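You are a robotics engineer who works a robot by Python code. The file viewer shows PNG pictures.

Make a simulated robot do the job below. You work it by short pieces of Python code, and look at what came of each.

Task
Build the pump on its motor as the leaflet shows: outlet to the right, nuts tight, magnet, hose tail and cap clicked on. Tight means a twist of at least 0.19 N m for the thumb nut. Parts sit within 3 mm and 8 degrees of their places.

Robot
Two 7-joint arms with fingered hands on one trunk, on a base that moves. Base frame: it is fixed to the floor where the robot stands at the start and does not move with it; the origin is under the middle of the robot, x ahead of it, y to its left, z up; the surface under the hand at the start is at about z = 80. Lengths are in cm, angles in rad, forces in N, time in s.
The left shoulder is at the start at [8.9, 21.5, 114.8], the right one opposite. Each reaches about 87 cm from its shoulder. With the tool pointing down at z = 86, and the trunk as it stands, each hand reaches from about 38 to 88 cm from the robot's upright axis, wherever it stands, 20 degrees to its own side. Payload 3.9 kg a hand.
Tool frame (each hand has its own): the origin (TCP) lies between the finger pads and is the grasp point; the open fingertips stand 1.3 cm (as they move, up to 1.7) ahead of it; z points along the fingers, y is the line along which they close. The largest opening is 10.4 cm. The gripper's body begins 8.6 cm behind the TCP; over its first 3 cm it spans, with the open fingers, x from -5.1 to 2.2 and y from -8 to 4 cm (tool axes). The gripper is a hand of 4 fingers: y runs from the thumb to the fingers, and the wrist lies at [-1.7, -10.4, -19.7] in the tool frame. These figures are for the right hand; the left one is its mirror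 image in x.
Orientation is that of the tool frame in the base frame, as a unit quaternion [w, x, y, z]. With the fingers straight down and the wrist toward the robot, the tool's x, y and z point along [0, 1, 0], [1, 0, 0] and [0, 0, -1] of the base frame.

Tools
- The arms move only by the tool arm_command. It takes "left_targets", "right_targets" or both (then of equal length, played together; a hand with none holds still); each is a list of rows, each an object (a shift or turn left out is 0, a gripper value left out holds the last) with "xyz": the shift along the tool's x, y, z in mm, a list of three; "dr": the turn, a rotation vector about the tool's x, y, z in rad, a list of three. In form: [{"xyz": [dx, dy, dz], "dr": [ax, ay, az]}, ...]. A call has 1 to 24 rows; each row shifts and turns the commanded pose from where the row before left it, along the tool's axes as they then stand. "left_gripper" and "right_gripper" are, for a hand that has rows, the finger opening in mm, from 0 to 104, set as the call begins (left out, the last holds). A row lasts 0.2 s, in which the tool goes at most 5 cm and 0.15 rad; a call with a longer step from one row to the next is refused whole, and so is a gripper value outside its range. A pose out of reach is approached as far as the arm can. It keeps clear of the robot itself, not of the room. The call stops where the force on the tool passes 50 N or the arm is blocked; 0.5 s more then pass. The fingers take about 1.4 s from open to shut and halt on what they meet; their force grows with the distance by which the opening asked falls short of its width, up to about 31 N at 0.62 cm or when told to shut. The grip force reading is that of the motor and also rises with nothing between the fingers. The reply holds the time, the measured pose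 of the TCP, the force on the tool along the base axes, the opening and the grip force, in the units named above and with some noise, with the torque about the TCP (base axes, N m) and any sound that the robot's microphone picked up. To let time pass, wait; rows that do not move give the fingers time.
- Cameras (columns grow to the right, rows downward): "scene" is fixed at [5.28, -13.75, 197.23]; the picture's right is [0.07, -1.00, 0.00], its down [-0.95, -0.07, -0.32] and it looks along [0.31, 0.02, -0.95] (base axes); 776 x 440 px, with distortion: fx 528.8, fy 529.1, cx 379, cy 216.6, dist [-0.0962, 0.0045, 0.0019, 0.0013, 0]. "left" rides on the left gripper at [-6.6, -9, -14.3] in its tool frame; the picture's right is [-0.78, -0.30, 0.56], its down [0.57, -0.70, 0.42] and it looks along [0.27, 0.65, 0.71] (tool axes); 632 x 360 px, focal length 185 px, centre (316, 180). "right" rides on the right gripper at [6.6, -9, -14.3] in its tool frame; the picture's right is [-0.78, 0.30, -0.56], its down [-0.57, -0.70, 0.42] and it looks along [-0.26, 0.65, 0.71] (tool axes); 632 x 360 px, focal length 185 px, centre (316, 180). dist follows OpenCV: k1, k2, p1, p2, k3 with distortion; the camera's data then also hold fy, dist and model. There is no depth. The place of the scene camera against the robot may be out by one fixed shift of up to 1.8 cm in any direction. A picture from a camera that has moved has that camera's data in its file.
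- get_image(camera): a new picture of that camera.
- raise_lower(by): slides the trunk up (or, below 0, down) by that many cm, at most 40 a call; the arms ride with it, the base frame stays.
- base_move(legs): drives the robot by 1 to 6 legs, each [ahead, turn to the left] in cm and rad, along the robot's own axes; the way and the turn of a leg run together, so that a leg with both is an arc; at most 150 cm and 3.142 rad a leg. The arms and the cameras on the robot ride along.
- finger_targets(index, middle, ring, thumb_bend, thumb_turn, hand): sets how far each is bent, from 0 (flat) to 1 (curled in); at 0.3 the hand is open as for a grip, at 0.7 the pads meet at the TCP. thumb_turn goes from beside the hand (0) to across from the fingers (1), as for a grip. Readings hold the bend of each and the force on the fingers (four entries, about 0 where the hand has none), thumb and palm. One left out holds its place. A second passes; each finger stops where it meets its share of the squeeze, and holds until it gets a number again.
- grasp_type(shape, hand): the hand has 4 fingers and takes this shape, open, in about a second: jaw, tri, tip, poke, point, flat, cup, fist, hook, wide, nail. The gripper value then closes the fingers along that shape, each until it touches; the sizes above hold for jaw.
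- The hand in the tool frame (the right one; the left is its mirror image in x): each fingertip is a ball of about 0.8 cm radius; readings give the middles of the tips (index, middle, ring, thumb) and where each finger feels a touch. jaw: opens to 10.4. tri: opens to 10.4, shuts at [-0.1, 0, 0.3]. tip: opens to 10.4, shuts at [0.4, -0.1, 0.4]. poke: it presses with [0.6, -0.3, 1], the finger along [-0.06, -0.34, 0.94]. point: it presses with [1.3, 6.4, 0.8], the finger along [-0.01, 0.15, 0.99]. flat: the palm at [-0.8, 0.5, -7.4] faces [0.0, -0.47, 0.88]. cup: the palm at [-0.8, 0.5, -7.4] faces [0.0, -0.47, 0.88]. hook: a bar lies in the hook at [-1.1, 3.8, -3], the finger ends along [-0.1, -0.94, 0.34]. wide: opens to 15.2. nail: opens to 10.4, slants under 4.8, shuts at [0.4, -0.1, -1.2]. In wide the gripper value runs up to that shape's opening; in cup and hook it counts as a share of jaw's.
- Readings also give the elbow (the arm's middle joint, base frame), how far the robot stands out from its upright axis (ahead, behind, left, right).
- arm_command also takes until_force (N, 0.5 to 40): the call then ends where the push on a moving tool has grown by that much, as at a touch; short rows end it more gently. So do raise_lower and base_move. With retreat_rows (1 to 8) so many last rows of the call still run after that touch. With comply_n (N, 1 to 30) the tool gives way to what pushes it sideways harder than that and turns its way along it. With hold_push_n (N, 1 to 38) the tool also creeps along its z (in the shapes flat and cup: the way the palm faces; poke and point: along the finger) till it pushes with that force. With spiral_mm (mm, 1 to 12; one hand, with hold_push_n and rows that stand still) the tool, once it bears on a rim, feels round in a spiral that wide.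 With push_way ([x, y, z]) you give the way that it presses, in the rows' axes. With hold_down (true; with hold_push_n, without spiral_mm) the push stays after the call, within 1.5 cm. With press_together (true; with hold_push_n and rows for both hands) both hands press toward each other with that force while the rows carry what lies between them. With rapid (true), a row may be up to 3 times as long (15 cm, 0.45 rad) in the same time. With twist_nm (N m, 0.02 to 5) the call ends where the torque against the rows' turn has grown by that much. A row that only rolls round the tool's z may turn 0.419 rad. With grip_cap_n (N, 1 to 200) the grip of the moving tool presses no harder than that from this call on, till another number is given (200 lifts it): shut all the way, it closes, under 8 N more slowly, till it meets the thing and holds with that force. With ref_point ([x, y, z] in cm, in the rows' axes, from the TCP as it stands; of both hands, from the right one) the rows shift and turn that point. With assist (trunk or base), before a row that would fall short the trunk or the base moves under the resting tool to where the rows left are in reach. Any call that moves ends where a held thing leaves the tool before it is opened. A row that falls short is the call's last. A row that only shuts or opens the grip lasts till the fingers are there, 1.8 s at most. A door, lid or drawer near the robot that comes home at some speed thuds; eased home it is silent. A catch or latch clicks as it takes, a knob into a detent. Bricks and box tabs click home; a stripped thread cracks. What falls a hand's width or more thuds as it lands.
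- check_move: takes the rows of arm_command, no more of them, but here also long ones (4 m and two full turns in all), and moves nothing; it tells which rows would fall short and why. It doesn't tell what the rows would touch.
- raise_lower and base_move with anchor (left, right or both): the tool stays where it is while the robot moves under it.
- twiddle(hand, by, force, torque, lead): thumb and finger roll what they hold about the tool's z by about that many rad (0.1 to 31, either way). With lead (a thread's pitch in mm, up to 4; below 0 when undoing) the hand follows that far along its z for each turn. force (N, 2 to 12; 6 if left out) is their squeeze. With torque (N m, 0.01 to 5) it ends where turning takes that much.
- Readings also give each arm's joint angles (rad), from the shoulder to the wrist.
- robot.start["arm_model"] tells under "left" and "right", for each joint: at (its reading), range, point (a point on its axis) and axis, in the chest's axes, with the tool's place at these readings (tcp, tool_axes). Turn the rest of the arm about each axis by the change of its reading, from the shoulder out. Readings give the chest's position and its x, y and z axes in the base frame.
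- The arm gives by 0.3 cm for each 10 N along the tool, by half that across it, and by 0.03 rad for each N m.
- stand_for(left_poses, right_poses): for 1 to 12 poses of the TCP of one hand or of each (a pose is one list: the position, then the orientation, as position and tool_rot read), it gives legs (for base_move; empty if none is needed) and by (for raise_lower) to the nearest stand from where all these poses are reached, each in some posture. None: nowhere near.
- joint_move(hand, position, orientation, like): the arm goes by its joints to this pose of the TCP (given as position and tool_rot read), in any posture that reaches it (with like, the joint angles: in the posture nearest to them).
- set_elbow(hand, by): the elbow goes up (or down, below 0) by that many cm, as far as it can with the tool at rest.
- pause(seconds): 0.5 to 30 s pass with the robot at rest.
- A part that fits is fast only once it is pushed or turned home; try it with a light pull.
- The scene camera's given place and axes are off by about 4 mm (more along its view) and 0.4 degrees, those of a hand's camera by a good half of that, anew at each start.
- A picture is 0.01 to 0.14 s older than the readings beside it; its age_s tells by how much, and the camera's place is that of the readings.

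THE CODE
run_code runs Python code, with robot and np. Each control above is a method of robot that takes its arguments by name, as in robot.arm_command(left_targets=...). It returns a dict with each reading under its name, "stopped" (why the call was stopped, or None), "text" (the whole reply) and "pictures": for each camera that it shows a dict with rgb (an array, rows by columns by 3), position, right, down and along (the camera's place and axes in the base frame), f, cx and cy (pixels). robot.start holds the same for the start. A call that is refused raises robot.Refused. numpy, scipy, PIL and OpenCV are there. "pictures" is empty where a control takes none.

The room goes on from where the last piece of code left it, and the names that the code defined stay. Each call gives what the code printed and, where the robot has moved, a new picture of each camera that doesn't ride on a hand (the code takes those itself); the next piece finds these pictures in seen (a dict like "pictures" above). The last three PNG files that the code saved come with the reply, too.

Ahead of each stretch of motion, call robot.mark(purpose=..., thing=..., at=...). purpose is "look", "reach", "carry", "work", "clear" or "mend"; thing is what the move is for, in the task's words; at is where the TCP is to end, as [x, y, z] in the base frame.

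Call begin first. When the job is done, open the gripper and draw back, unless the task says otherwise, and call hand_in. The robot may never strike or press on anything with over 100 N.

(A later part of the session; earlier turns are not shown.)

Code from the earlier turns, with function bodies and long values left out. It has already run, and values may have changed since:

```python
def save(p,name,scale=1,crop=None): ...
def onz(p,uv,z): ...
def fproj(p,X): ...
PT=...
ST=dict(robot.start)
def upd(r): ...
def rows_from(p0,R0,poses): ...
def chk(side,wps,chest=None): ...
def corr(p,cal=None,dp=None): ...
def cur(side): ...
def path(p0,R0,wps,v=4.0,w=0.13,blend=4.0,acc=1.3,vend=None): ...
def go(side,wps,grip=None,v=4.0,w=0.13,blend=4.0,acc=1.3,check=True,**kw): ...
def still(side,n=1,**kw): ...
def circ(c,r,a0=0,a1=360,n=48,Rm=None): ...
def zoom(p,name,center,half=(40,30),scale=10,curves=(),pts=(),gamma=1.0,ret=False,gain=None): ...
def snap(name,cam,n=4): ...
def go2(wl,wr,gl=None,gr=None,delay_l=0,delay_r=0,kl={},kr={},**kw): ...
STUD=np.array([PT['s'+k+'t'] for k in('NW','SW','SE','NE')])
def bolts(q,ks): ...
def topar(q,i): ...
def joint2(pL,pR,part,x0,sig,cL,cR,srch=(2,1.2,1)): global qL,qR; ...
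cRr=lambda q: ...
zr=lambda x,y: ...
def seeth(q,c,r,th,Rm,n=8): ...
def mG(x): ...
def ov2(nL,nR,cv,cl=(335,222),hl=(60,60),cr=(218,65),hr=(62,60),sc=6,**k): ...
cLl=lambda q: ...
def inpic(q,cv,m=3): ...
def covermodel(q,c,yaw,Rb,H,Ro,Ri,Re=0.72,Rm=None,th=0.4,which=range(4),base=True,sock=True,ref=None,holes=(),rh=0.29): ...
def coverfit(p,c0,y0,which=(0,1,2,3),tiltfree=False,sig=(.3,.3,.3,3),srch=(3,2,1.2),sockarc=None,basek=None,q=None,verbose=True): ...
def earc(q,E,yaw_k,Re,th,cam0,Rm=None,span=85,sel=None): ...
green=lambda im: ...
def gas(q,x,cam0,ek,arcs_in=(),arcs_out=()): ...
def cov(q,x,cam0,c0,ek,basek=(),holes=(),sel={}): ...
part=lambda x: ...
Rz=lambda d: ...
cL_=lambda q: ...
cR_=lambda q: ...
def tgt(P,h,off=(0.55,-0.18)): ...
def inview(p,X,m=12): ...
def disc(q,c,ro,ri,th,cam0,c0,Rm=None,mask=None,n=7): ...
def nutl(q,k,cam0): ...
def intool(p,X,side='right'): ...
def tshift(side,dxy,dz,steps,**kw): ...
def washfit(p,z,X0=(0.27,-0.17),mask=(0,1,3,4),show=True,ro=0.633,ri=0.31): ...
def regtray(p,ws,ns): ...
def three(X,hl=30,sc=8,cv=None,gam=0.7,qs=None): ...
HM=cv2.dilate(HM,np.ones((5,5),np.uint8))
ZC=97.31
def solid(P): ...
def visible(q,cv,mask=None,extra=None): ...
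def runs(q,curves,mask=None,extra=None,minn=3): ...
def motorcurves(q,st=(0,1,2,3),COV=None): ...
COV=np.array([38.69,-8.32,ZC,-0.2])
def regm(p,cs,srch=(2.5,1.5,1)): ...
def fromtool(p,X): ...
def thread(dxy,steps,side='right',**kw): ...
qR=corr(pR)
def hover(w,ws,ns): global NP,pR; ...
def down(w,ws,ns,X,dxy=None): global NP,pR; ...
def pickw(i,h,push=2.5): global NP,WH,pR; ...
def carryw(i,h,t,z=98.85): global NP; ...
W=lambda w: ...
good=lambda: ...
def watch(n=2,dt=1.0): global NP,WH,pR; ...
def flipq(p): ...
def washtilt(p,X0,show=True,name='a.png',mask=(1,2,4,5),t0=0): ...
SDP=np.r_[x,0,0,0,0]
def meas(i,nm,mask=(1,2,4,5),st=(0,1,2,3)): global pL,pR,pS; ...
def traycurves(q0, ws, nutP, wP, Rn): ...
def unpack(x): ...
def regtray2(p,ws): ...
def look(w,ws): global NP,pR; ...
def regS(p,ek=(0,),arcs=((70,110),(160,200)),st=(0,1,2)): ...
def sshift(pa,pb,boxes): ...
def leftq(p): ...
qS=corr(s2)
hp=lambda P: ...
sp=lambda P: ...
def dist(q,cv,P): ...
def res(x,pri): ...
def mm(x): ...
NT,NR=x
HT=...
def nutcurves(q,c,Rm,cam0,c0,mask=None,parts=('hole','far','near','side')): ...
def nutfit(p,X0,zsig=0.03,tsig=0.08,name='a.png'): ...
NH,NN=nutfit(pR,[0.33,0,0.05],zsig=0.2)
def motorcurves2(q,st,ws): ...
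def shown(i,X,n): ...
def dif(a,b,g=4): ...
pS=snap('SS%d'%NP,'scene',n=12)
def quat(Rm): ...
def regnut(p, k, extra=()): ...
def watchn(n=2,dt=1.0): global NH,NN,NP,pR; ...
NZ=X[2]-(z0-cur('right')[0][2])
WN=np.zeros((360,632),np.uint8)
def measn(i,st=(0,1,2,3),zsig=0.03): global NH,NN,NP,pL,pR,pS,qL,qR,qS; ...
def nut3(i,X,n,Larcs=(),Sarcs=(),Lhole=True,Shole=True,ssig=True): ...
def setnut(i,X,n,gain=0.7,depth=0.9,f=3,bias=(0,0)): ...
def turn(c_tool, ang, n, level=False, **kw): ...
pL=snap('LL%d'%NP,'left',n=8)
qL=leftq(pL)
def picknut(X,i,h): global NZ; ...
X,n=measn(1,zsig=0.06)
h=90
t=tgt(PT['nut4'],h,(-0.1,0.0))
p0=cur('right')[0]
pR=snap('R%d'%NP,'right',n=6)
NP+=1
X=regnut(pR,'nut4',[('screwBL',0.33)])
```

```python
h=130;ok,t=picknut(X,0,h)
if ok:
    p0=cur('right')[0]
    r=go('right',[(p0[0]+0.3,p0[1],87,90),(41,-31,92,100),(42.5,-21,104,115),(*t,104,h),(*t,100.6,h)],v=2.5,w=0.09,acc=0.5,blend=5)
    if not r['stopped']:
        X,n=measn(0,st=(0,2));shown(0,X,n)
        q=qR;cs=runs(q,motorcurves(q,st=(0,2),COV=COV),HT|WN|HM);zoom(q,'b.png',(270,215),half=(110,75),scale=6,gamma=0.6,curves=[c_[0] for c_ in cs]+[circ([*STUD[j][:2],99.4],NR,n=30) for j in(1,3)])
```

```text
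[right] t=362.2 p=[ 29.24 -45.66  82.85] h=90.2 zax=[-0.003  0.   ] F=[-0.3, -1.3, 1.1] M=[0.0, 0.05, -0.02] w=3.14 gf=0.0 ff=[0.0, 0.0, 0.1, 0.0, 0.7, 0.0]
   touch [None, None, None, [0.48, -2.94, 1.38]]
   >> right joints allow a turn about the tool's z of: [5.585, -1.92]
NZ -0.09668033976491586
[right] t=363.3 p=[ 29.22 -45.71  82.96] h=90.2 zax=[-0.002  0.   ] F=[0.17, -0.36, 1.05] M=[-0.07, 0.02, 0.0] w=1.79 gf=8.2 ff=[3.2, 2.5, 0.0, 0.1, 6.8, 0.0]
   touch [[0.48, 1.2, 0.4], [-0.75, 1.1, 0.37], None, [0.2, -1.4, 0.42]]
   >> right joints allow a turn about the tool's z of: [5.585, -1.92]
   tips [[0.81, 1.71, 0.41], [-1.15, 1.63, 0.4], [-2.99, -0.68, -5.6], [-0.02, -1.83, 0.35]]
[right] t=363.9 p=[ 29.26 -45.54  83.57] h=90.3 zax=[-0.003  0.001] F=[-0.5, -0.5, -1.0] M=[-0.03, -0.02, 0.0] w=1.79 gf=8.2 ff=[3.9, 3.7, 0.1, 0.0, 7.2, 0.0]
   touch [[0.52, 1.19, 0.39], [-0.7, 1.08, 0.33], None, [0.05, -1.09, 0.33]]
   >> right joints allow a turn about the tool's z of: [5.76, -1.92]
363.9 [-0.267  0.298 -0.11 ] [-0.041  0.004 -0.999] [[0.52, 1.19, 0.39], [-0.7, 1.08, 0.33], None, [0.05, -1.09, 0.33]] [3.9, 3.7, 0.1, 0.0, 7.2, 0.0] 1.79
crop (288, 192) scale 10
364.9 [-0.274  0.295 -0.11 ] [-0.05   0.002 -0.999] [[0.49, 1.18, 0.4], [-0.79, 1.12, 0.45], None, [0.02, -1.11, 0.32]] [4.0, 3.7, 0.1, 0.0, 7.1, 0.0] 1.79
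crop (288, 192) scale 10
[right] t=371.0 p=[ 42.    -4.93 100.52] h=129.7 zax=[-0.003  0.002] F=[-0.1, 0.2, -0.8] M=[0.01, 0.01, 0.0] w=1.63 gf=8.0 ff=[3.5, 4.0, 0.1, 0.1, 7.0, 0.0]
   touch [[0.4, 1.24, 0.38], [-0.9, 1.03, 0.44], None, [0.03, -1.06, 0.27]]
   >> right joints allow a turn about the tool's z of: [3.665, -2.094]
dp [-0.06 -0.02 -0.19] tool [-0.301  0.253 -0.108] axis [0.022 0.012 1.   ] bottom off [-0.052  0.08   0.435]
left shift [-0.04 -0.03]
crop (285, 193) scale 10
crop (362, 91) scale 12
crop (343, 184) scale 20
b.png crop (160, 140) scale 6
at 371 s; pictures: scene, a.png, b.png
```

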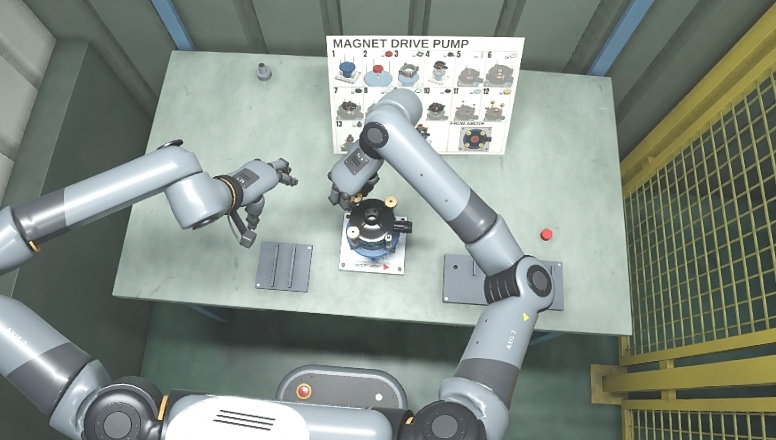

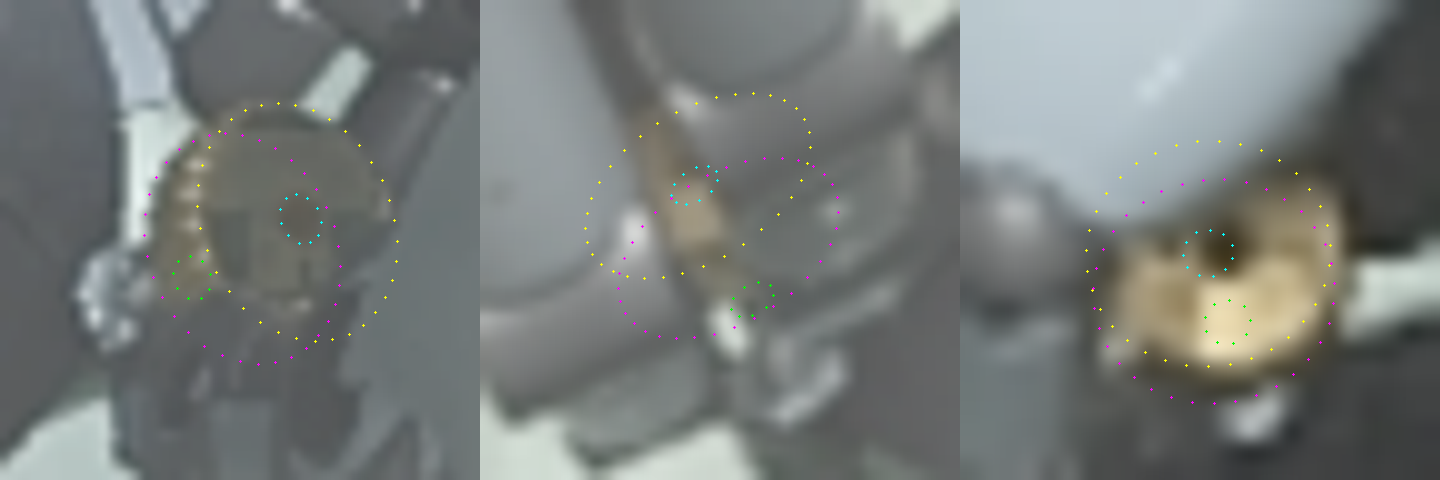

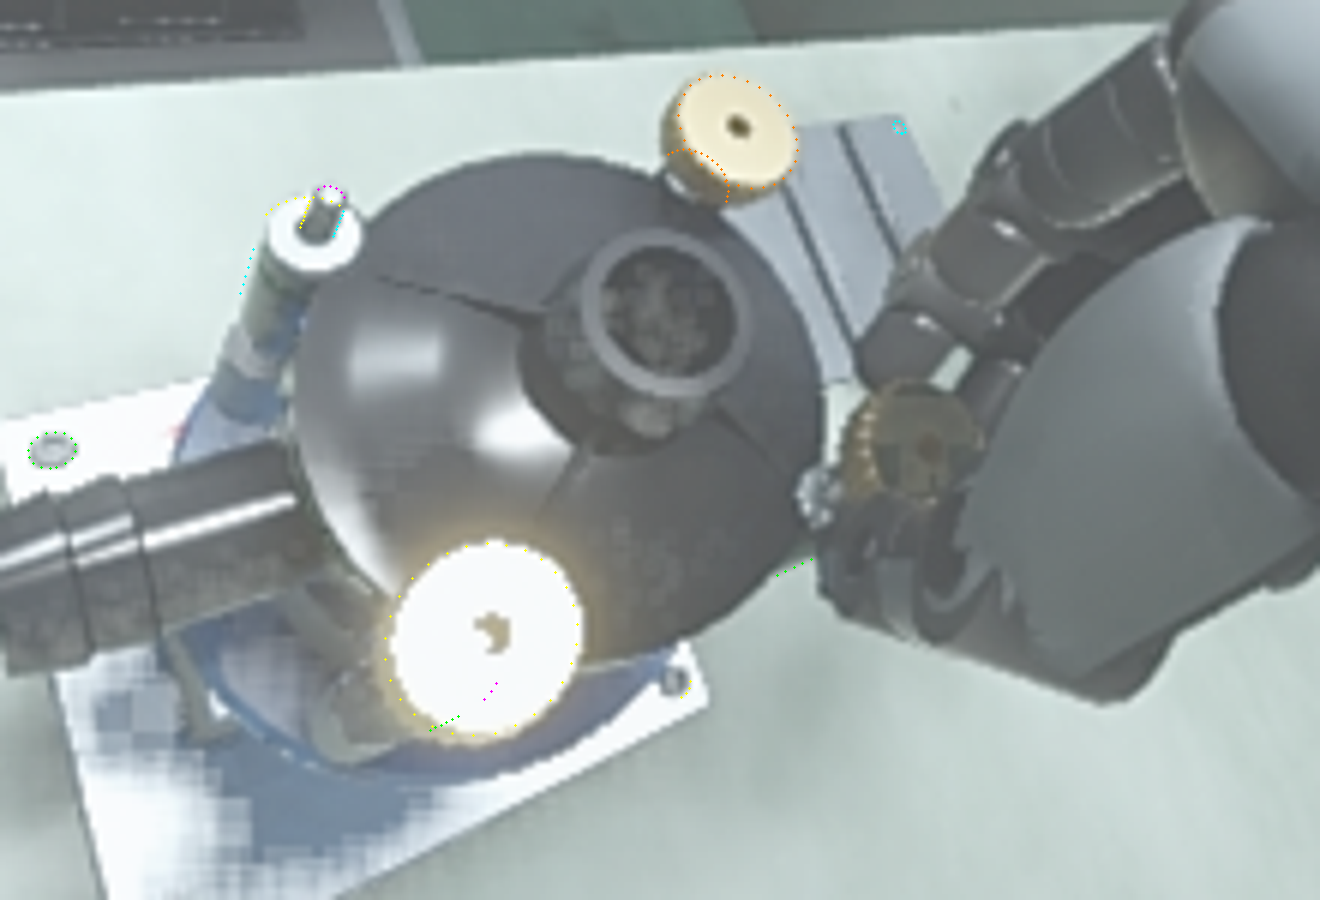

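```python
ZN={1:99.42,3:99.40}
def nutsolid(P):
    s=np.zeros(P.shape[:-1],bool)
    for j,z in ZN.items(): s|=(np.hypot(P[...,0]-STUD[j][0],P[...,1]-STUD[j][1])<NR-0.08)&(P[...,2]<z-0.05)&(P[...,2]>z-NT)
    return s
def pumpcurves(q,st,sock=True):
    cam0=np.array(q['position']);out=motorcurves(q,st=st,COV=COV)
    for j,z in ZN.items():
        c=np.array([*STUD[j][:2],z]);out+=[(c_[1],{}) for c_ in nutcurves(q,c,np.eye(3),cam0,c)]
    if sock: out+=[(circ([*COV[:2],ZC+3.37],1.1,0,345,24),{'thr':3})]
    return out
def measn(i,st=(0,2),zsig=0.03):
    global pR,pL,pS,NP,qL,qR,qS,NH,NN
    pR=snap('R%d'%NP,'right',n=6);pL=snap('LL%d'%NP,'left',n=6);pS=snap('SS%d'%NP,'scene',n=8);NP+=1;pS['dp']=SDP
    q0=corr(pR);cs=runs(q0,pumpcurves(q0,st),HT|WN|HM,extra=nutsolid);cvR=regm(pR,cs)
    NH,NN=nutfit(pR,[NH[0],NH[1],NZ],zsig=zsig,name=None);X=fromtool(pR,NH);n=fromtool(pR,NH+NN)-X
    print('dp',pR['dp'][:3].round(2),'tool',NH,'axis',n,'bottom off',X-n*1.53-STUD[i])
    qR=cvR[0][0];qL=leftq(pL);qS=corr(pS);qS['_c']=1
    return X,n
X,n=measn(0)
X,n=nut3(0,X,n,Sarcs=[(170,290,-NT)],Lhole=False,Shole=True);print(intool(pR,X))
```

```text
dp [-0.14 -0.02 -0.22] tool [-0.297  0.254 -0.108] axis [0.019 0.011 1.   ] bottom off [-0.045  0.031  0.432]
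left shift [-0.04 -0.03]
fit [ 42.128  -4.905 100.813  -0.013   0.019] sd [0.018 0.043 0.056 0.03  0.035] med px 0.13 n [14, 7, 10, 8, 4]
axis [0.019 0.013 1.   ] bottom off [-0.031 -0.058  0.532]
crop (285, 193) scale 10
crop (362, 90) scale 12
crop (344, 184) scale 20
[-0.254  0.179 -0.209]
at 371 s; pictures: a.png
```

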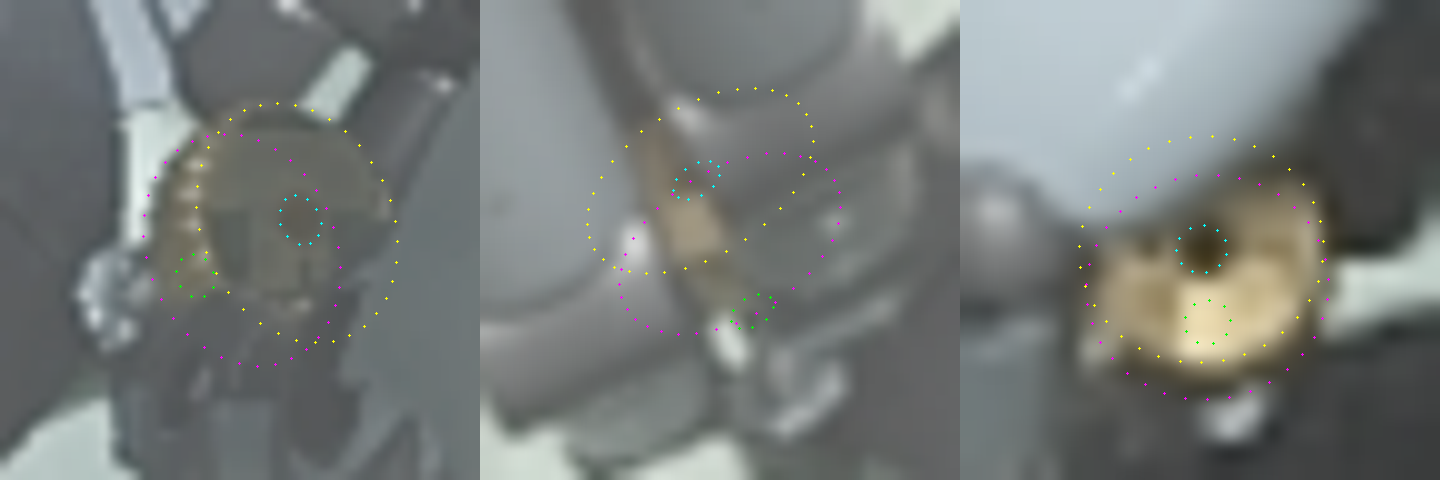

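```python
r=setnut(0,X,n,gain=0.6,depth=1.3,bias=(0.0,-0.01))
X,n=measn(0,zsig=0.06);shown(0,X,n)
```

```text
[right] t=373.8 p=[42.   -4.96 99.11] h=130.2 zax=[0.01  0.014] F=[1.2, -0.1, 0.7] M=[0.02, -0.01, 0.0] w=1.82 gf=7.4 ff=[4.0, 4.3, 0.1, 0.0, 7.8, 0.0]
   touch [[0.39, 1.18, 0.39], [-0.84, 1.01, 0.32], None, [0.03, -1.1, 0.32]]
   >> right joints allow a turn about the tool's z of: [3.665, -2.094] | stopped in row 10 (right hand): the force on the tool changed by as much as was asked; the commanded pose now lies on the row's line, as far along as the tool got
nut bottom below stud top 0.8696220877053633
dp [-0.12 -0.06  0.02] tool [-0.317  0.244 -0.11 ] axis [-0.025 -0.034  0.999] bottom off [ 0.072  0.156 -1.014]
left shift [-0.11 -0.11]
crop (285, 193) scale 10
crop (365, 98) scale 12
crop (343, 187) scale 20
at 374 s; pictures: scene, a.png
```

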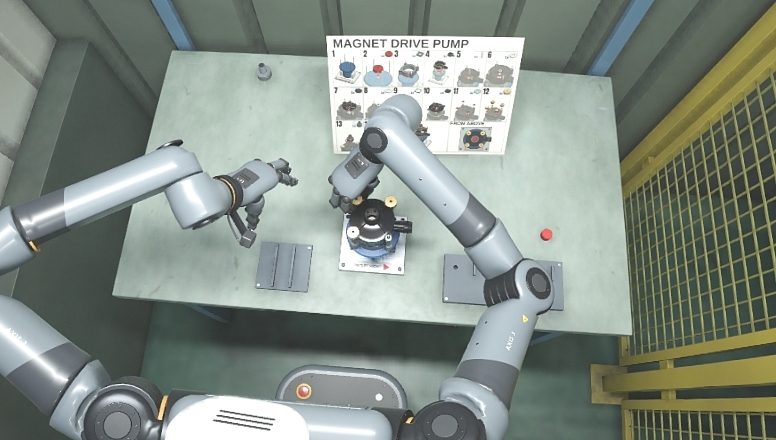

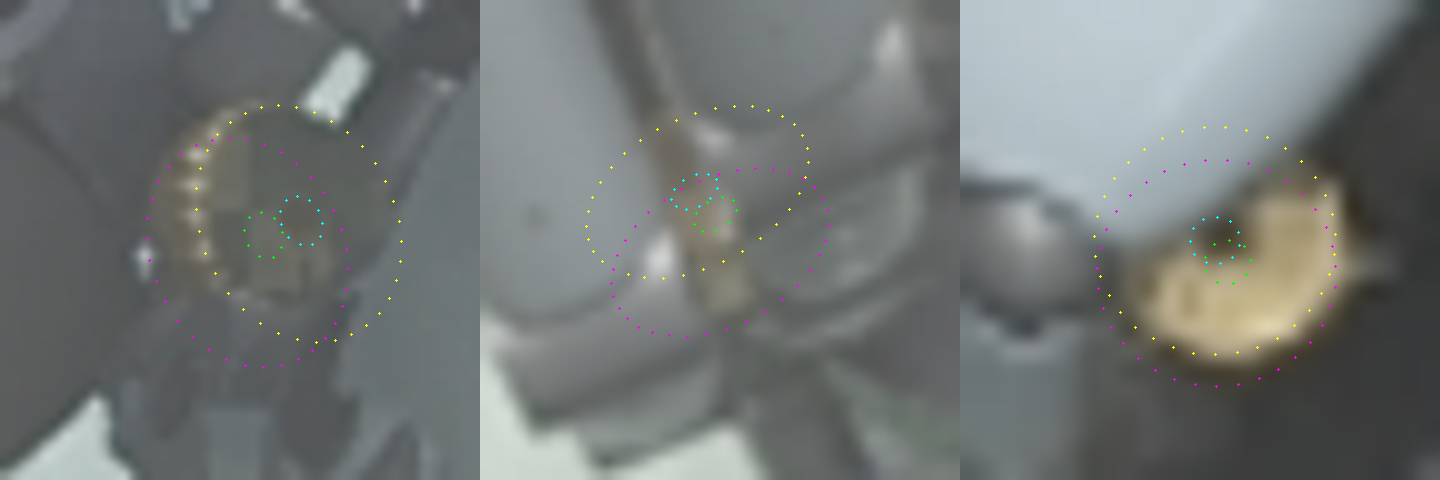

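```python
robot.mark(purpose='work',thing='thumb nut',at=[42.0,-4.9,99.1])
r=turn([-0.15,0.08,0.3],44,6,hold_push_n=2.5)
robot.mark(purpose='clear',thing='thumb nut',at=[42.0,-4.9,104])
r=still('right',1,grip=32);ZN[0]=99.40
qS=corr(pS)
print('table edge',onz(qS,(454,323.5),80.06),onz(qS,(200,302),80.06),onz(qS,(630,334),80.06),onz(qS,(113,296),80.06))
print('leg foot',onz(qS,(524,343),0),onz(qS,(228,321),0))
print(ST['right_elbow'],ST['left_elbow'])
p0=cur('right')[0]
print(chk('right',[(p0[0],p0[1],105,86),(25,-30,106,40),(7,-44,104,0)]))
print(chk('left',[(25,28,106,-20),(7,44,104,0)]))
for dz in(60,64,67):
    ch=np.array(ST['chest position'])-[0,0,dz]
    print(dz,chk('right',[(7,-44,104-dz,0),(20,-41,20,10),(32,-37.7,8,20),(32,-37.7,1.0,20)],chest=ch))
```

```text
[right] t=375.4 p=[41.85 -4.84 99.12] h=85.8 zax=[ 0.018 -0.002] F=[-1.2, 0.4, 1.9] M=[0.02, 0.0, -0.03] w=1.86 gf=8.3 ff=[4.3, 4.5, 0.0, 0.1, 7.7, 0.1]
   touch [[0.35, 1.17, 0.39], [-0.92, 0.98, 0.32], None, [0.04, -1.24, 0.09]]
   >> right joints allow a turn about the tool's z of: [1.92, -2.793]
[right] t=376.9 p=[41.86 -4.81 99.09] h=86.1 zax=[ 0.017 -0.005] F=[0.01, -0.1, 1.69] M=[0.0, 0.03, 0.0] w=3.27 gf=0.3 ff=[0.0, 0.0, 0.0, 0.0, 0.1, 0.0]
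   >> right joints allow a turn about the tool's z of: [1.92, -2.793]
table edge [ 21.437 -27.634  80.06 ] [21.89  29.892 80.06 ] [ 21.554 -67.389  80.06 ] [21.51  50.854 80.06 ]
leg foot [ 27.034 -63.905   0.   ] [27.036 46.76   0.   ]
[17.92, -39.4, 110.03] [13.4, 45.42, 133.87]
right hand would fall short: row 2, 3 (row 2: joint 4, 5 at its end (1 is at the shoulder); short by 5.5 cm and 0.157 rad; another posture of the arm reaches the last pose; with assist the robot looks for a place from which the rows are in reach)
left hand would fall short: row 1, 2 (row 1: joint 1, 7 at its end (1 is at the shoulder); short by 1.3 cm and 0.0 rad; another posture of the arm reaches the last pose; with assist the robot looks for a place from which the rows are in reach)
60 right hand would fall short: row 1, 2 (row 1: joint 4 at its end (1 is at the shoulder); short by 36.9 cm and 1.047 rad; another posture of the arm reaches the last pose; with assist the robot looks for a place from which the rows are in reach)
64 right hand would fall short: row 1, 2 (row 1: joint 4 at its end (1 is at the shoulder); short by 36.9 cm and 1.047 rad; another posture of the arm reaches the last pose; with assist the robot looks for a place from which the rows are in reach)
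67 right hand would fall short: row 1, 2 (row 1: joint 4 at its end (1 is at the shoulder); short by 36.9 cm and 1.047 rad; another posture of the arm reaches the last pose; with assist the robot looks for a place from which the rows are in reach)
at 377 s; pictures: scene
```

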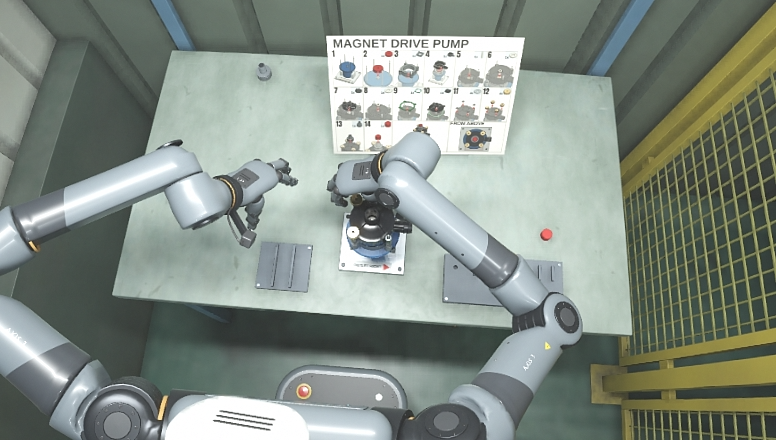

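```python
short=lambda t:'OK' if 'every row' in t else t[t.find('short:'):][:110]
def chkp(side,wps,n=20,chest=None):
    off=np.zeros(3) if chest is None else np.array(ST['chest position'])-np.array(chest)
    p0,R0=cur(side);w2=[(w[0]+off[0],w[1]+off[1],w[2]+off[2],w[3]) for w in wps]
    ps=path(p0,R0,w2,blend=6);idx=np.unique(np.linspace(0,len(ps)-1,min(24,len(ps))).round().astype(int))
    return short(robot.check_move(**{side+'_targets':rows_from(p0,R0,[ps[i] for i in idx])})['text'])
for e in [(10,-55,100,0),(10,-62,100,0),(10,-62,100,-40),(10,-62,100,40),(12,-55,92,40),(12,-58,92,90),(10,-66,95,-20)]:
    print('R',e,chkp('right',[(41.9,-4.8,105,86),(32,-35,104,(86+e[3])/2),e]))
for e in [(10,50,100,0),(10,56,100,0),(10,56,100,40),(10,56,100,-40),(12,50,92,-40),(12,52,92,-90),(12,52,92,60)]:
    print('L',e,chkp('left',[(32,35,104,(-30+e[3])/2),e]))
print(ST['left_joints'] if 'left_joints' in ST else [k for k in ST if k.startswith('left')])
```

```text
R (10, -55, 100, 0) OK
R (10, -62, 100, 0) OK
R (10, -62, 100, -40) OK
R (10, -62, 100, 40) OK
R (12, -55, 92, 40) OK
R (12, -58, 92, 90) OK
R (10, -66, 95, -20) OK
L (10, 50, 100, 0) short: row 6, 7, 8, 9, 10, 11, 12, 13, 14, 15 (row 6: joint 7 at its end (1 is at the shoulder); short by 1.1 
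L (10, 56, 100, 0) short: row 6, 7, 8, 9, 10, 11, 12, 13, 14, 15, 16 (row 6: joint 7 at its end (1 is at the shoulder); short by 
L (10, 56, 100, 40) OK
L (10, 56, 100, -40) short: row 4, 5, 6, 7, 8, 9, 10, 11, 12, 13, 14, 15, 16 (row 4: joint 7 at its end (1 is at the shoulder); sho
L (12, 50, 92, -40) short: row 4, 5, 6, 7, 8, 9, 10, 11, 12, 13, 14, 15 (row 4: joint 7 at its end (1 is at the shoulder); short b
L (12, 52, 92, -90) short: row 3, 4, 5, 6, 7, 8, 9, 10, 11, 12, 13, 14, 15 (row 3: joint 7 at its end (1 is at the shoulder); shor
L (12, 52, 92, 60) OK
['left_position', 'left_tool_rot', 'left_wrist_force', 'left_moment', 'left_grip_width', 'left_finger_force', 'left_shape', 'left_bend', 'left_finger forces', 'left_fingertips', 'left_joint angles', 'left_elbow', 'left_mean force', "left joints allow a turn about the tool's z of", 'left_touch']
at 377 s; pictures: scene
```

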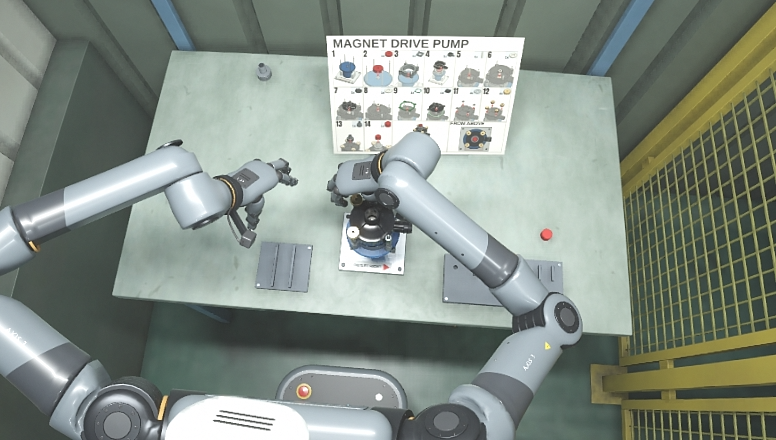

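```python
for dz in(60,66):
    for h in(0,20,45,70):
        print(dz,h,chkp('right',[(41.9,-4.8,105,86),(32,-35,104,50),(10,-55,100,20),(20,-47,20+dz,h),(32,-37.7,8+dz,h),(32,-37.7,0.8+dz,h)]))
print(chkp('left',[(32,35,104,10),(10,53,100,50)]))
```

```text
60 0 OK
60 20 OK
60 45 OK
60 70 OK
66 0 OK
66 20 OK
66 45 OK
66 70 OK
OK
at 377 s; pictures: scene
```

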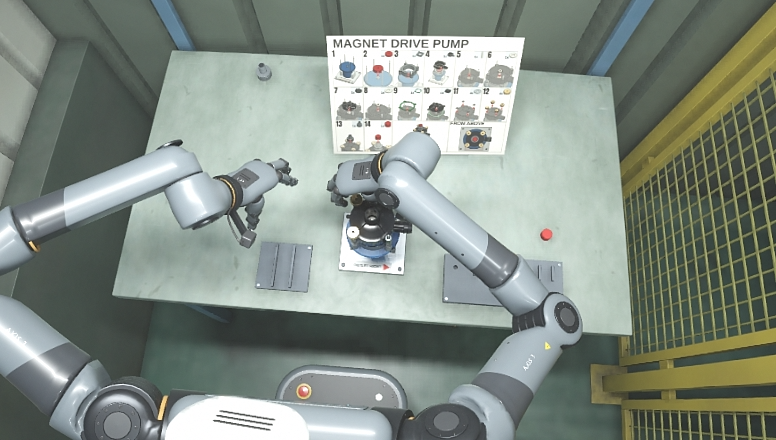

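```python
S=snap('S_a','scene',4);save(S,'s.png',1.9)
L=snap('L_a','left',4);R=snap('R_a','right',4)
save(L,'l.png',2);save(R,'r.png',2)
print(S['position'])
```

```text
[  5.28 -13.75 197.23]
at 377 s; pictures: s.png, l.png, r.png
```

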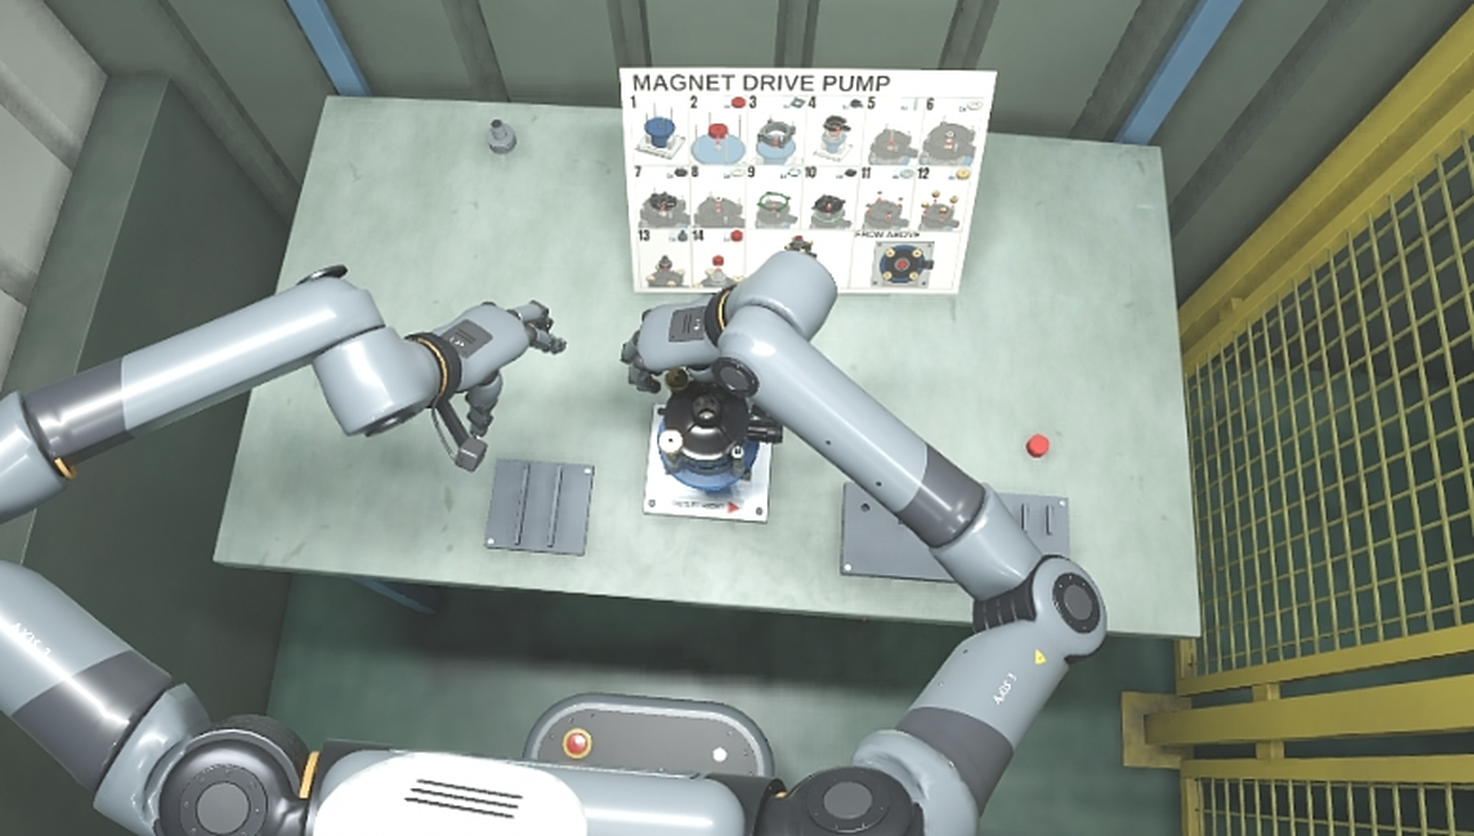

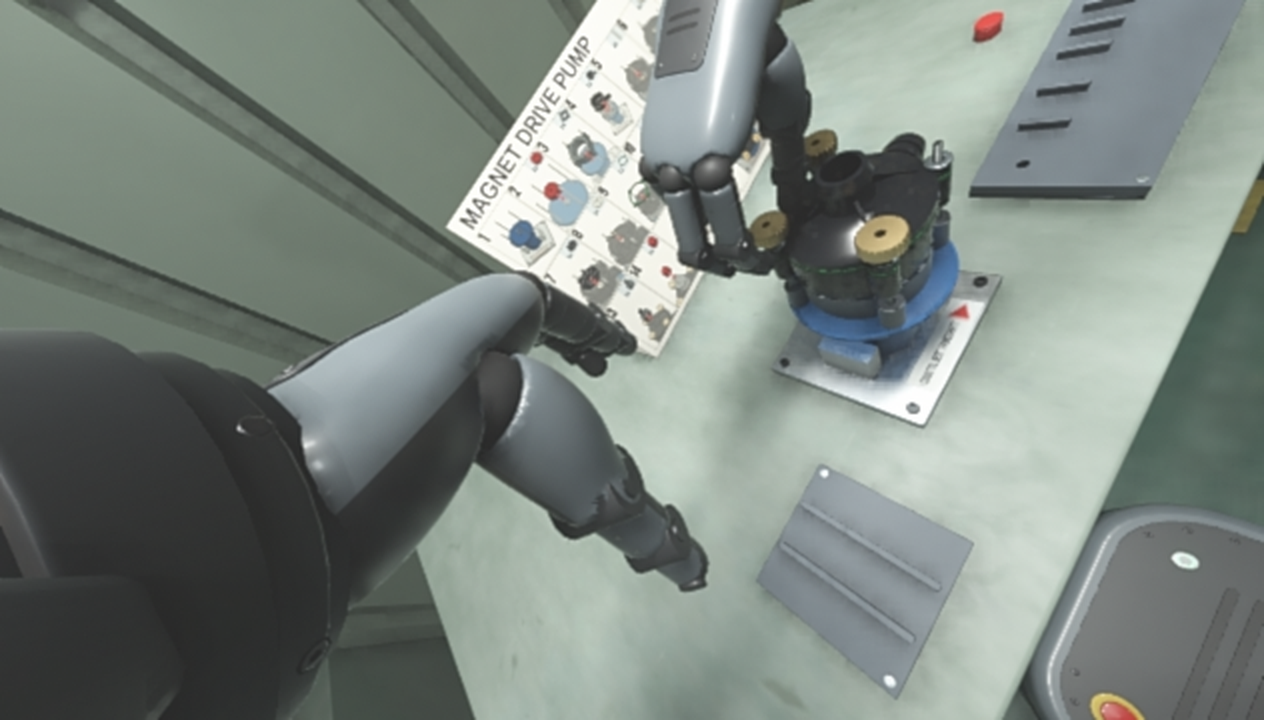

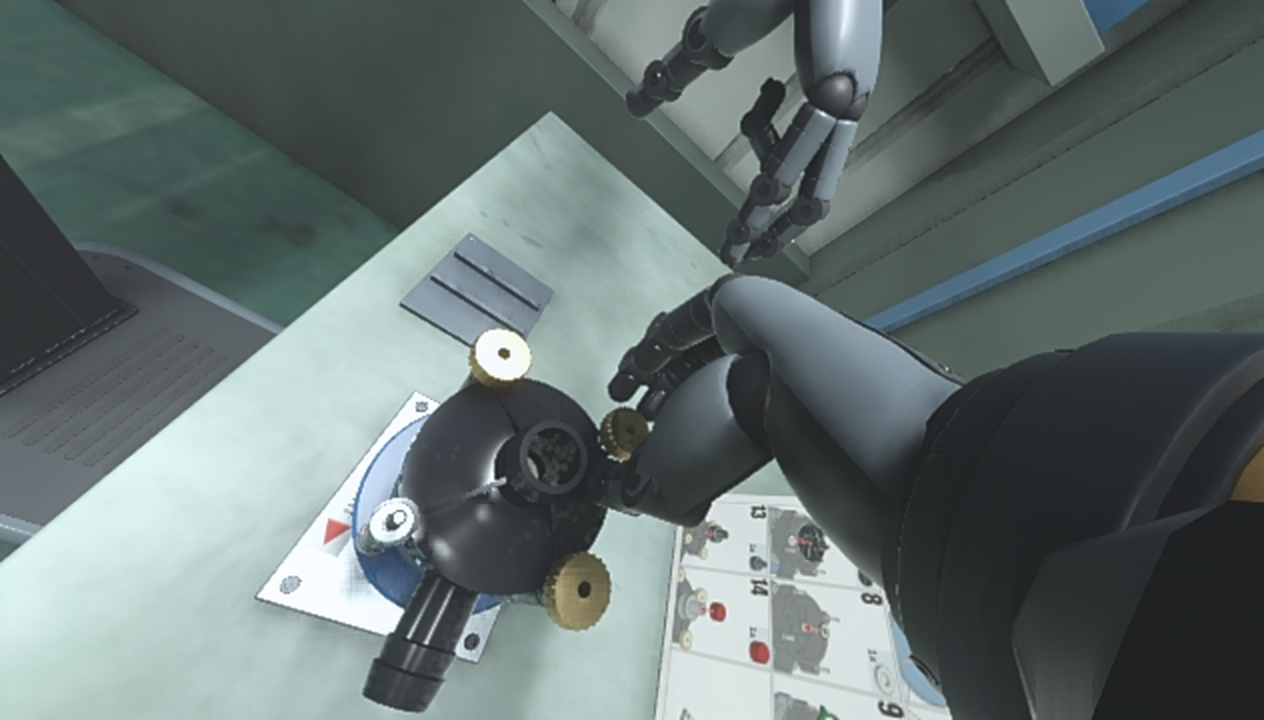

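```python
robot.mark(purpose='mend',thing='thumb nut that fell to the floor',at=[10,-55,100])
p0,R0=cur('right')
wr=[(p0[0],p0[1],106,86),(32,-35,104,50),(10,-55,100,20)]
wl=[(32,35,104,10),(10,53,100,50)]
r=go2(wl,wr,kr=dict(v=4.5,blend=3.0,acc=1.0),kl=dict(v=4.5))
print({k:ST[k] for k in('left_elbow','right_elbow','stands out','chest position','left_joint angles','right_joint angles')})
R=snap('R_b','right',4);save(R,'r.png',2)
```

```text
[left] t=382.9 p=[ 10.05  52.91 100.07] h=49.9 zax=[0.005 0.002] F=[0.5, 0.3, -0.2] M=[-0.03, -0.01, -0.01] w=10.14 gf=0.0 ff=[0.1, 0.0, 0.0, 0.0, 0.0, 0.0]
   >> left joints allow a turn about the tool's z of: [0.175, -1.745] | right joints allow a turn about the tool's z of: [0.698, -2.443]
[right] t=382.9 p=[  9.99 -55.07  99.87] h=20.0 zax=[0.002 0.006] F=[0.0, 0.1, -0.4] M=[-0.01, 0.01, -0.03] w=3.29 gf=0.0 ff=[0.1, 0.0, 0.0, 0.0, 0.1, 0.0]
   >> left joints allow a turn about the tool's z of: [0.175, -1.745] | right joints allow a turn about the tool's z of: [0.698, -2.443]
{'left_elbow': [-28.61, 32.8, 111.84], 'right_elbow': [-24.58, -37.58, 108.68], 'stands out': [26.4, 26.3, 60.1, 65.4], 'chest position': [-9.9, 0.02, 122.95], 'left_joint angles': [-1.054, 0.442, 1.155, 2.377, -2.121, 1.269, -2.77], 'right_joint angles': [-0.855, 0.574, 1.155, 2.225, 1.658, -1.539, -0.742]}
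at 383 s; pictures: scene, r.png
```

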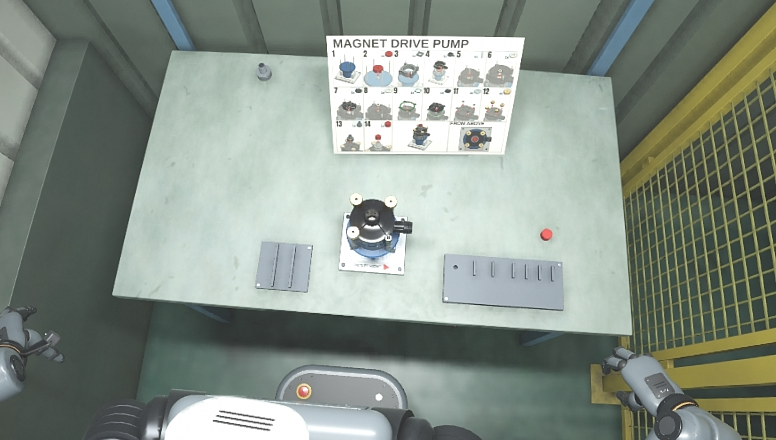

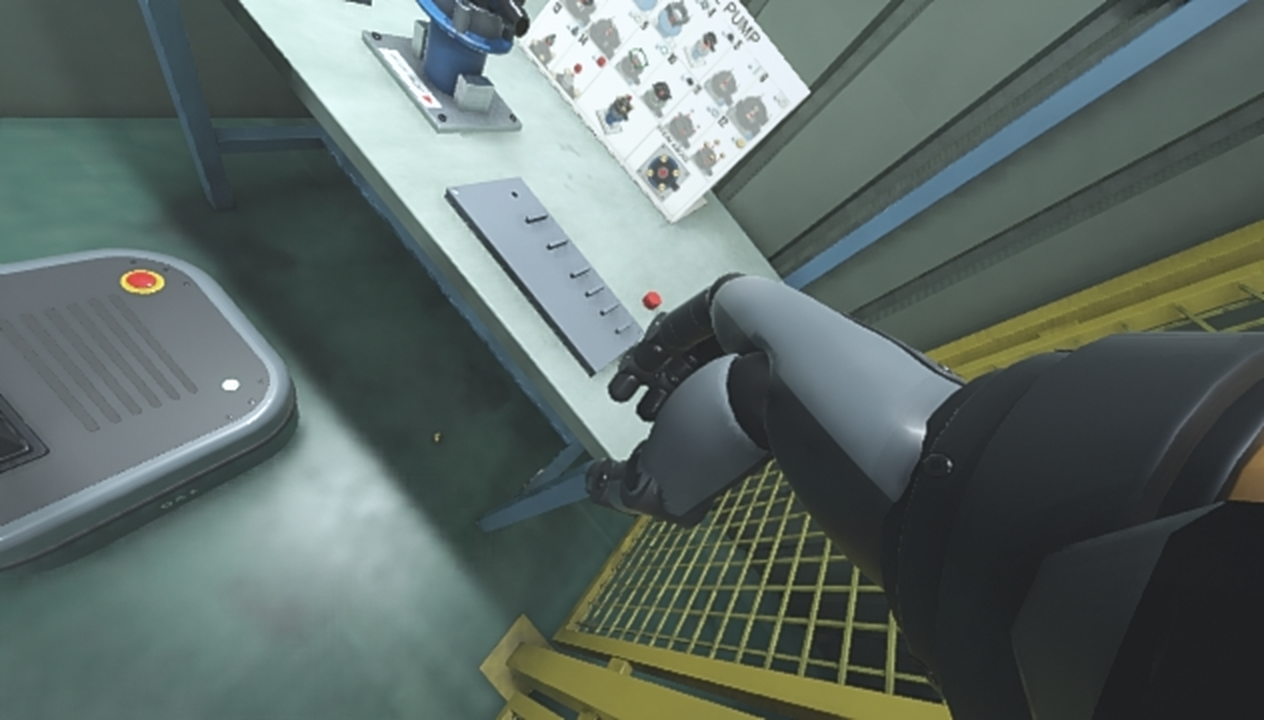

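```python
S=snap('S_clear','scene',16);S['dp']=SDP
print(onz(corr(R),(218.6,218.6),0.7))
zoom(R,'a.png',(219,219),half=(15,15),scale=20,gamma=0.6)
L=snap('L_b','left',4);save(L,'l.png',2)
r=upd(robot.raise_lower(by=-40,until_force=15));print(r['stopped'],ST['chest position'],ST['trunk travel left (down, up)'],ST['clock'])
R=snap('R_c','right',4);save(R,'r.png',2)
```

```text
[ 32.616 -37.184   0.7  ]
a.png crop (204, 204) scale 20
None [-9.88, -0.03, 82.73] [-28.0, 66.0] 408.3
at 408 s; pictures: scene, a.png, l.png, r.png
```

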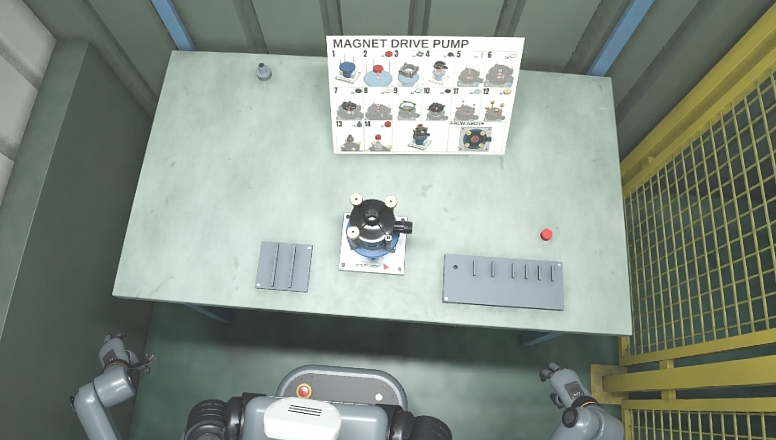

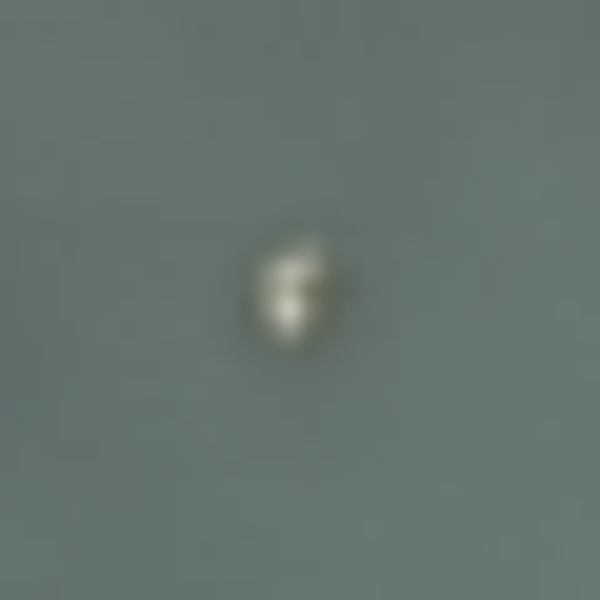

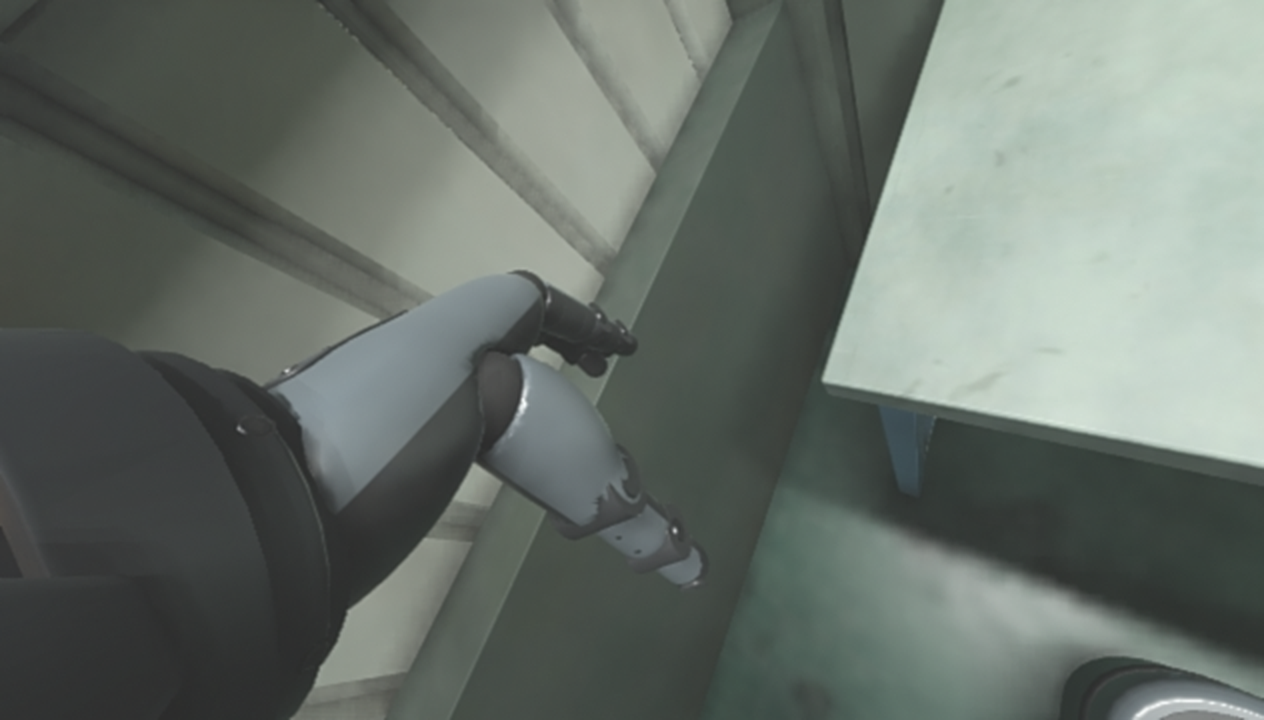

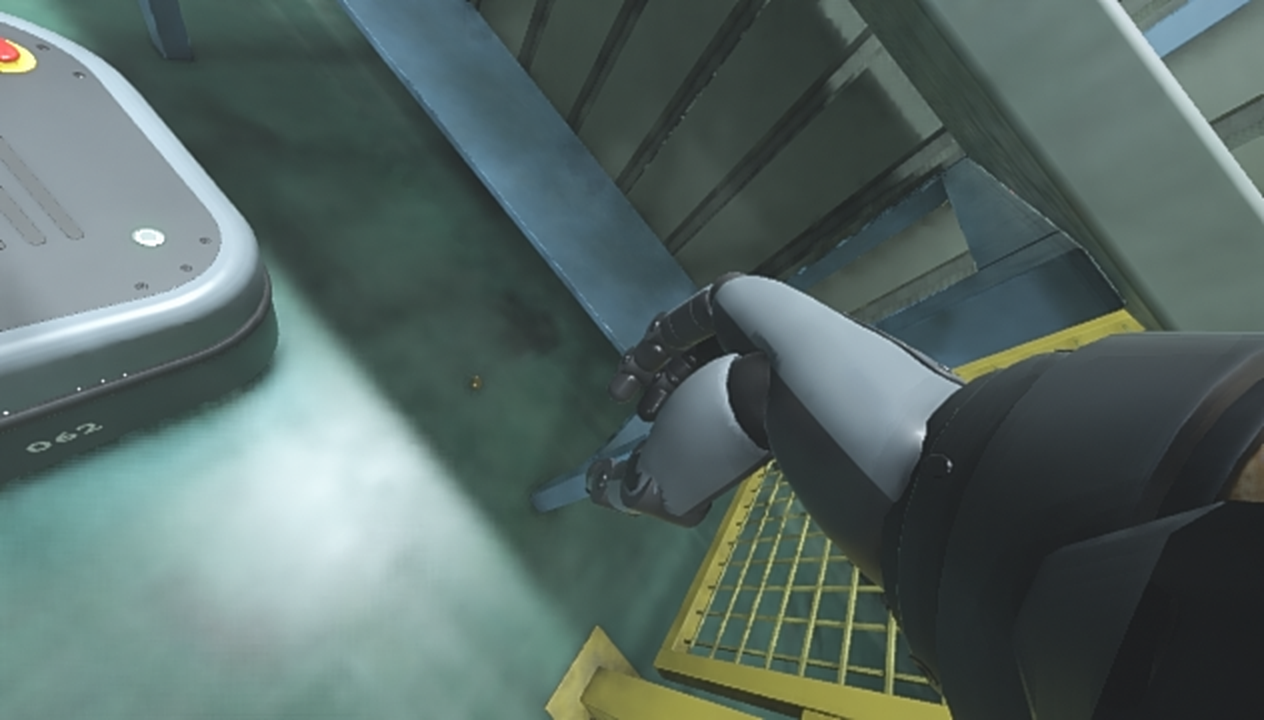

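```python
r=upd(robot.raise_lower(by=-24));print(r['stopped'],ST['chest position'],ST['trunk travel left (down, up)'],ST['clock'])
R=snap('R_d','right',12);save(R,'r.png',2)
uv=fproj(corr(R),[32.4,-37.4,0.7])[0];print(uv)
zoom(R,'a.png',tuple(uv),half=(15,15),scale=30,gamma=0.7,gain=(0,160))
print(cur('right'))
```

```text
None [-9.84, 0.01, 58.82] [-4.0, 90.0] 411.6
[255.616 162.26 ]
a.png crop (241, 147) scale 30
(array([  9.954, -55.07 ,  35.91 ]), array([[-0.341,  0.94 ,  0.001],
       [ 0.94 ,  0.341,  0.003],
       [ 0.003,  0.002, -1.   ]]))
at 412 s; pictures: scene, r.png, a.png
```

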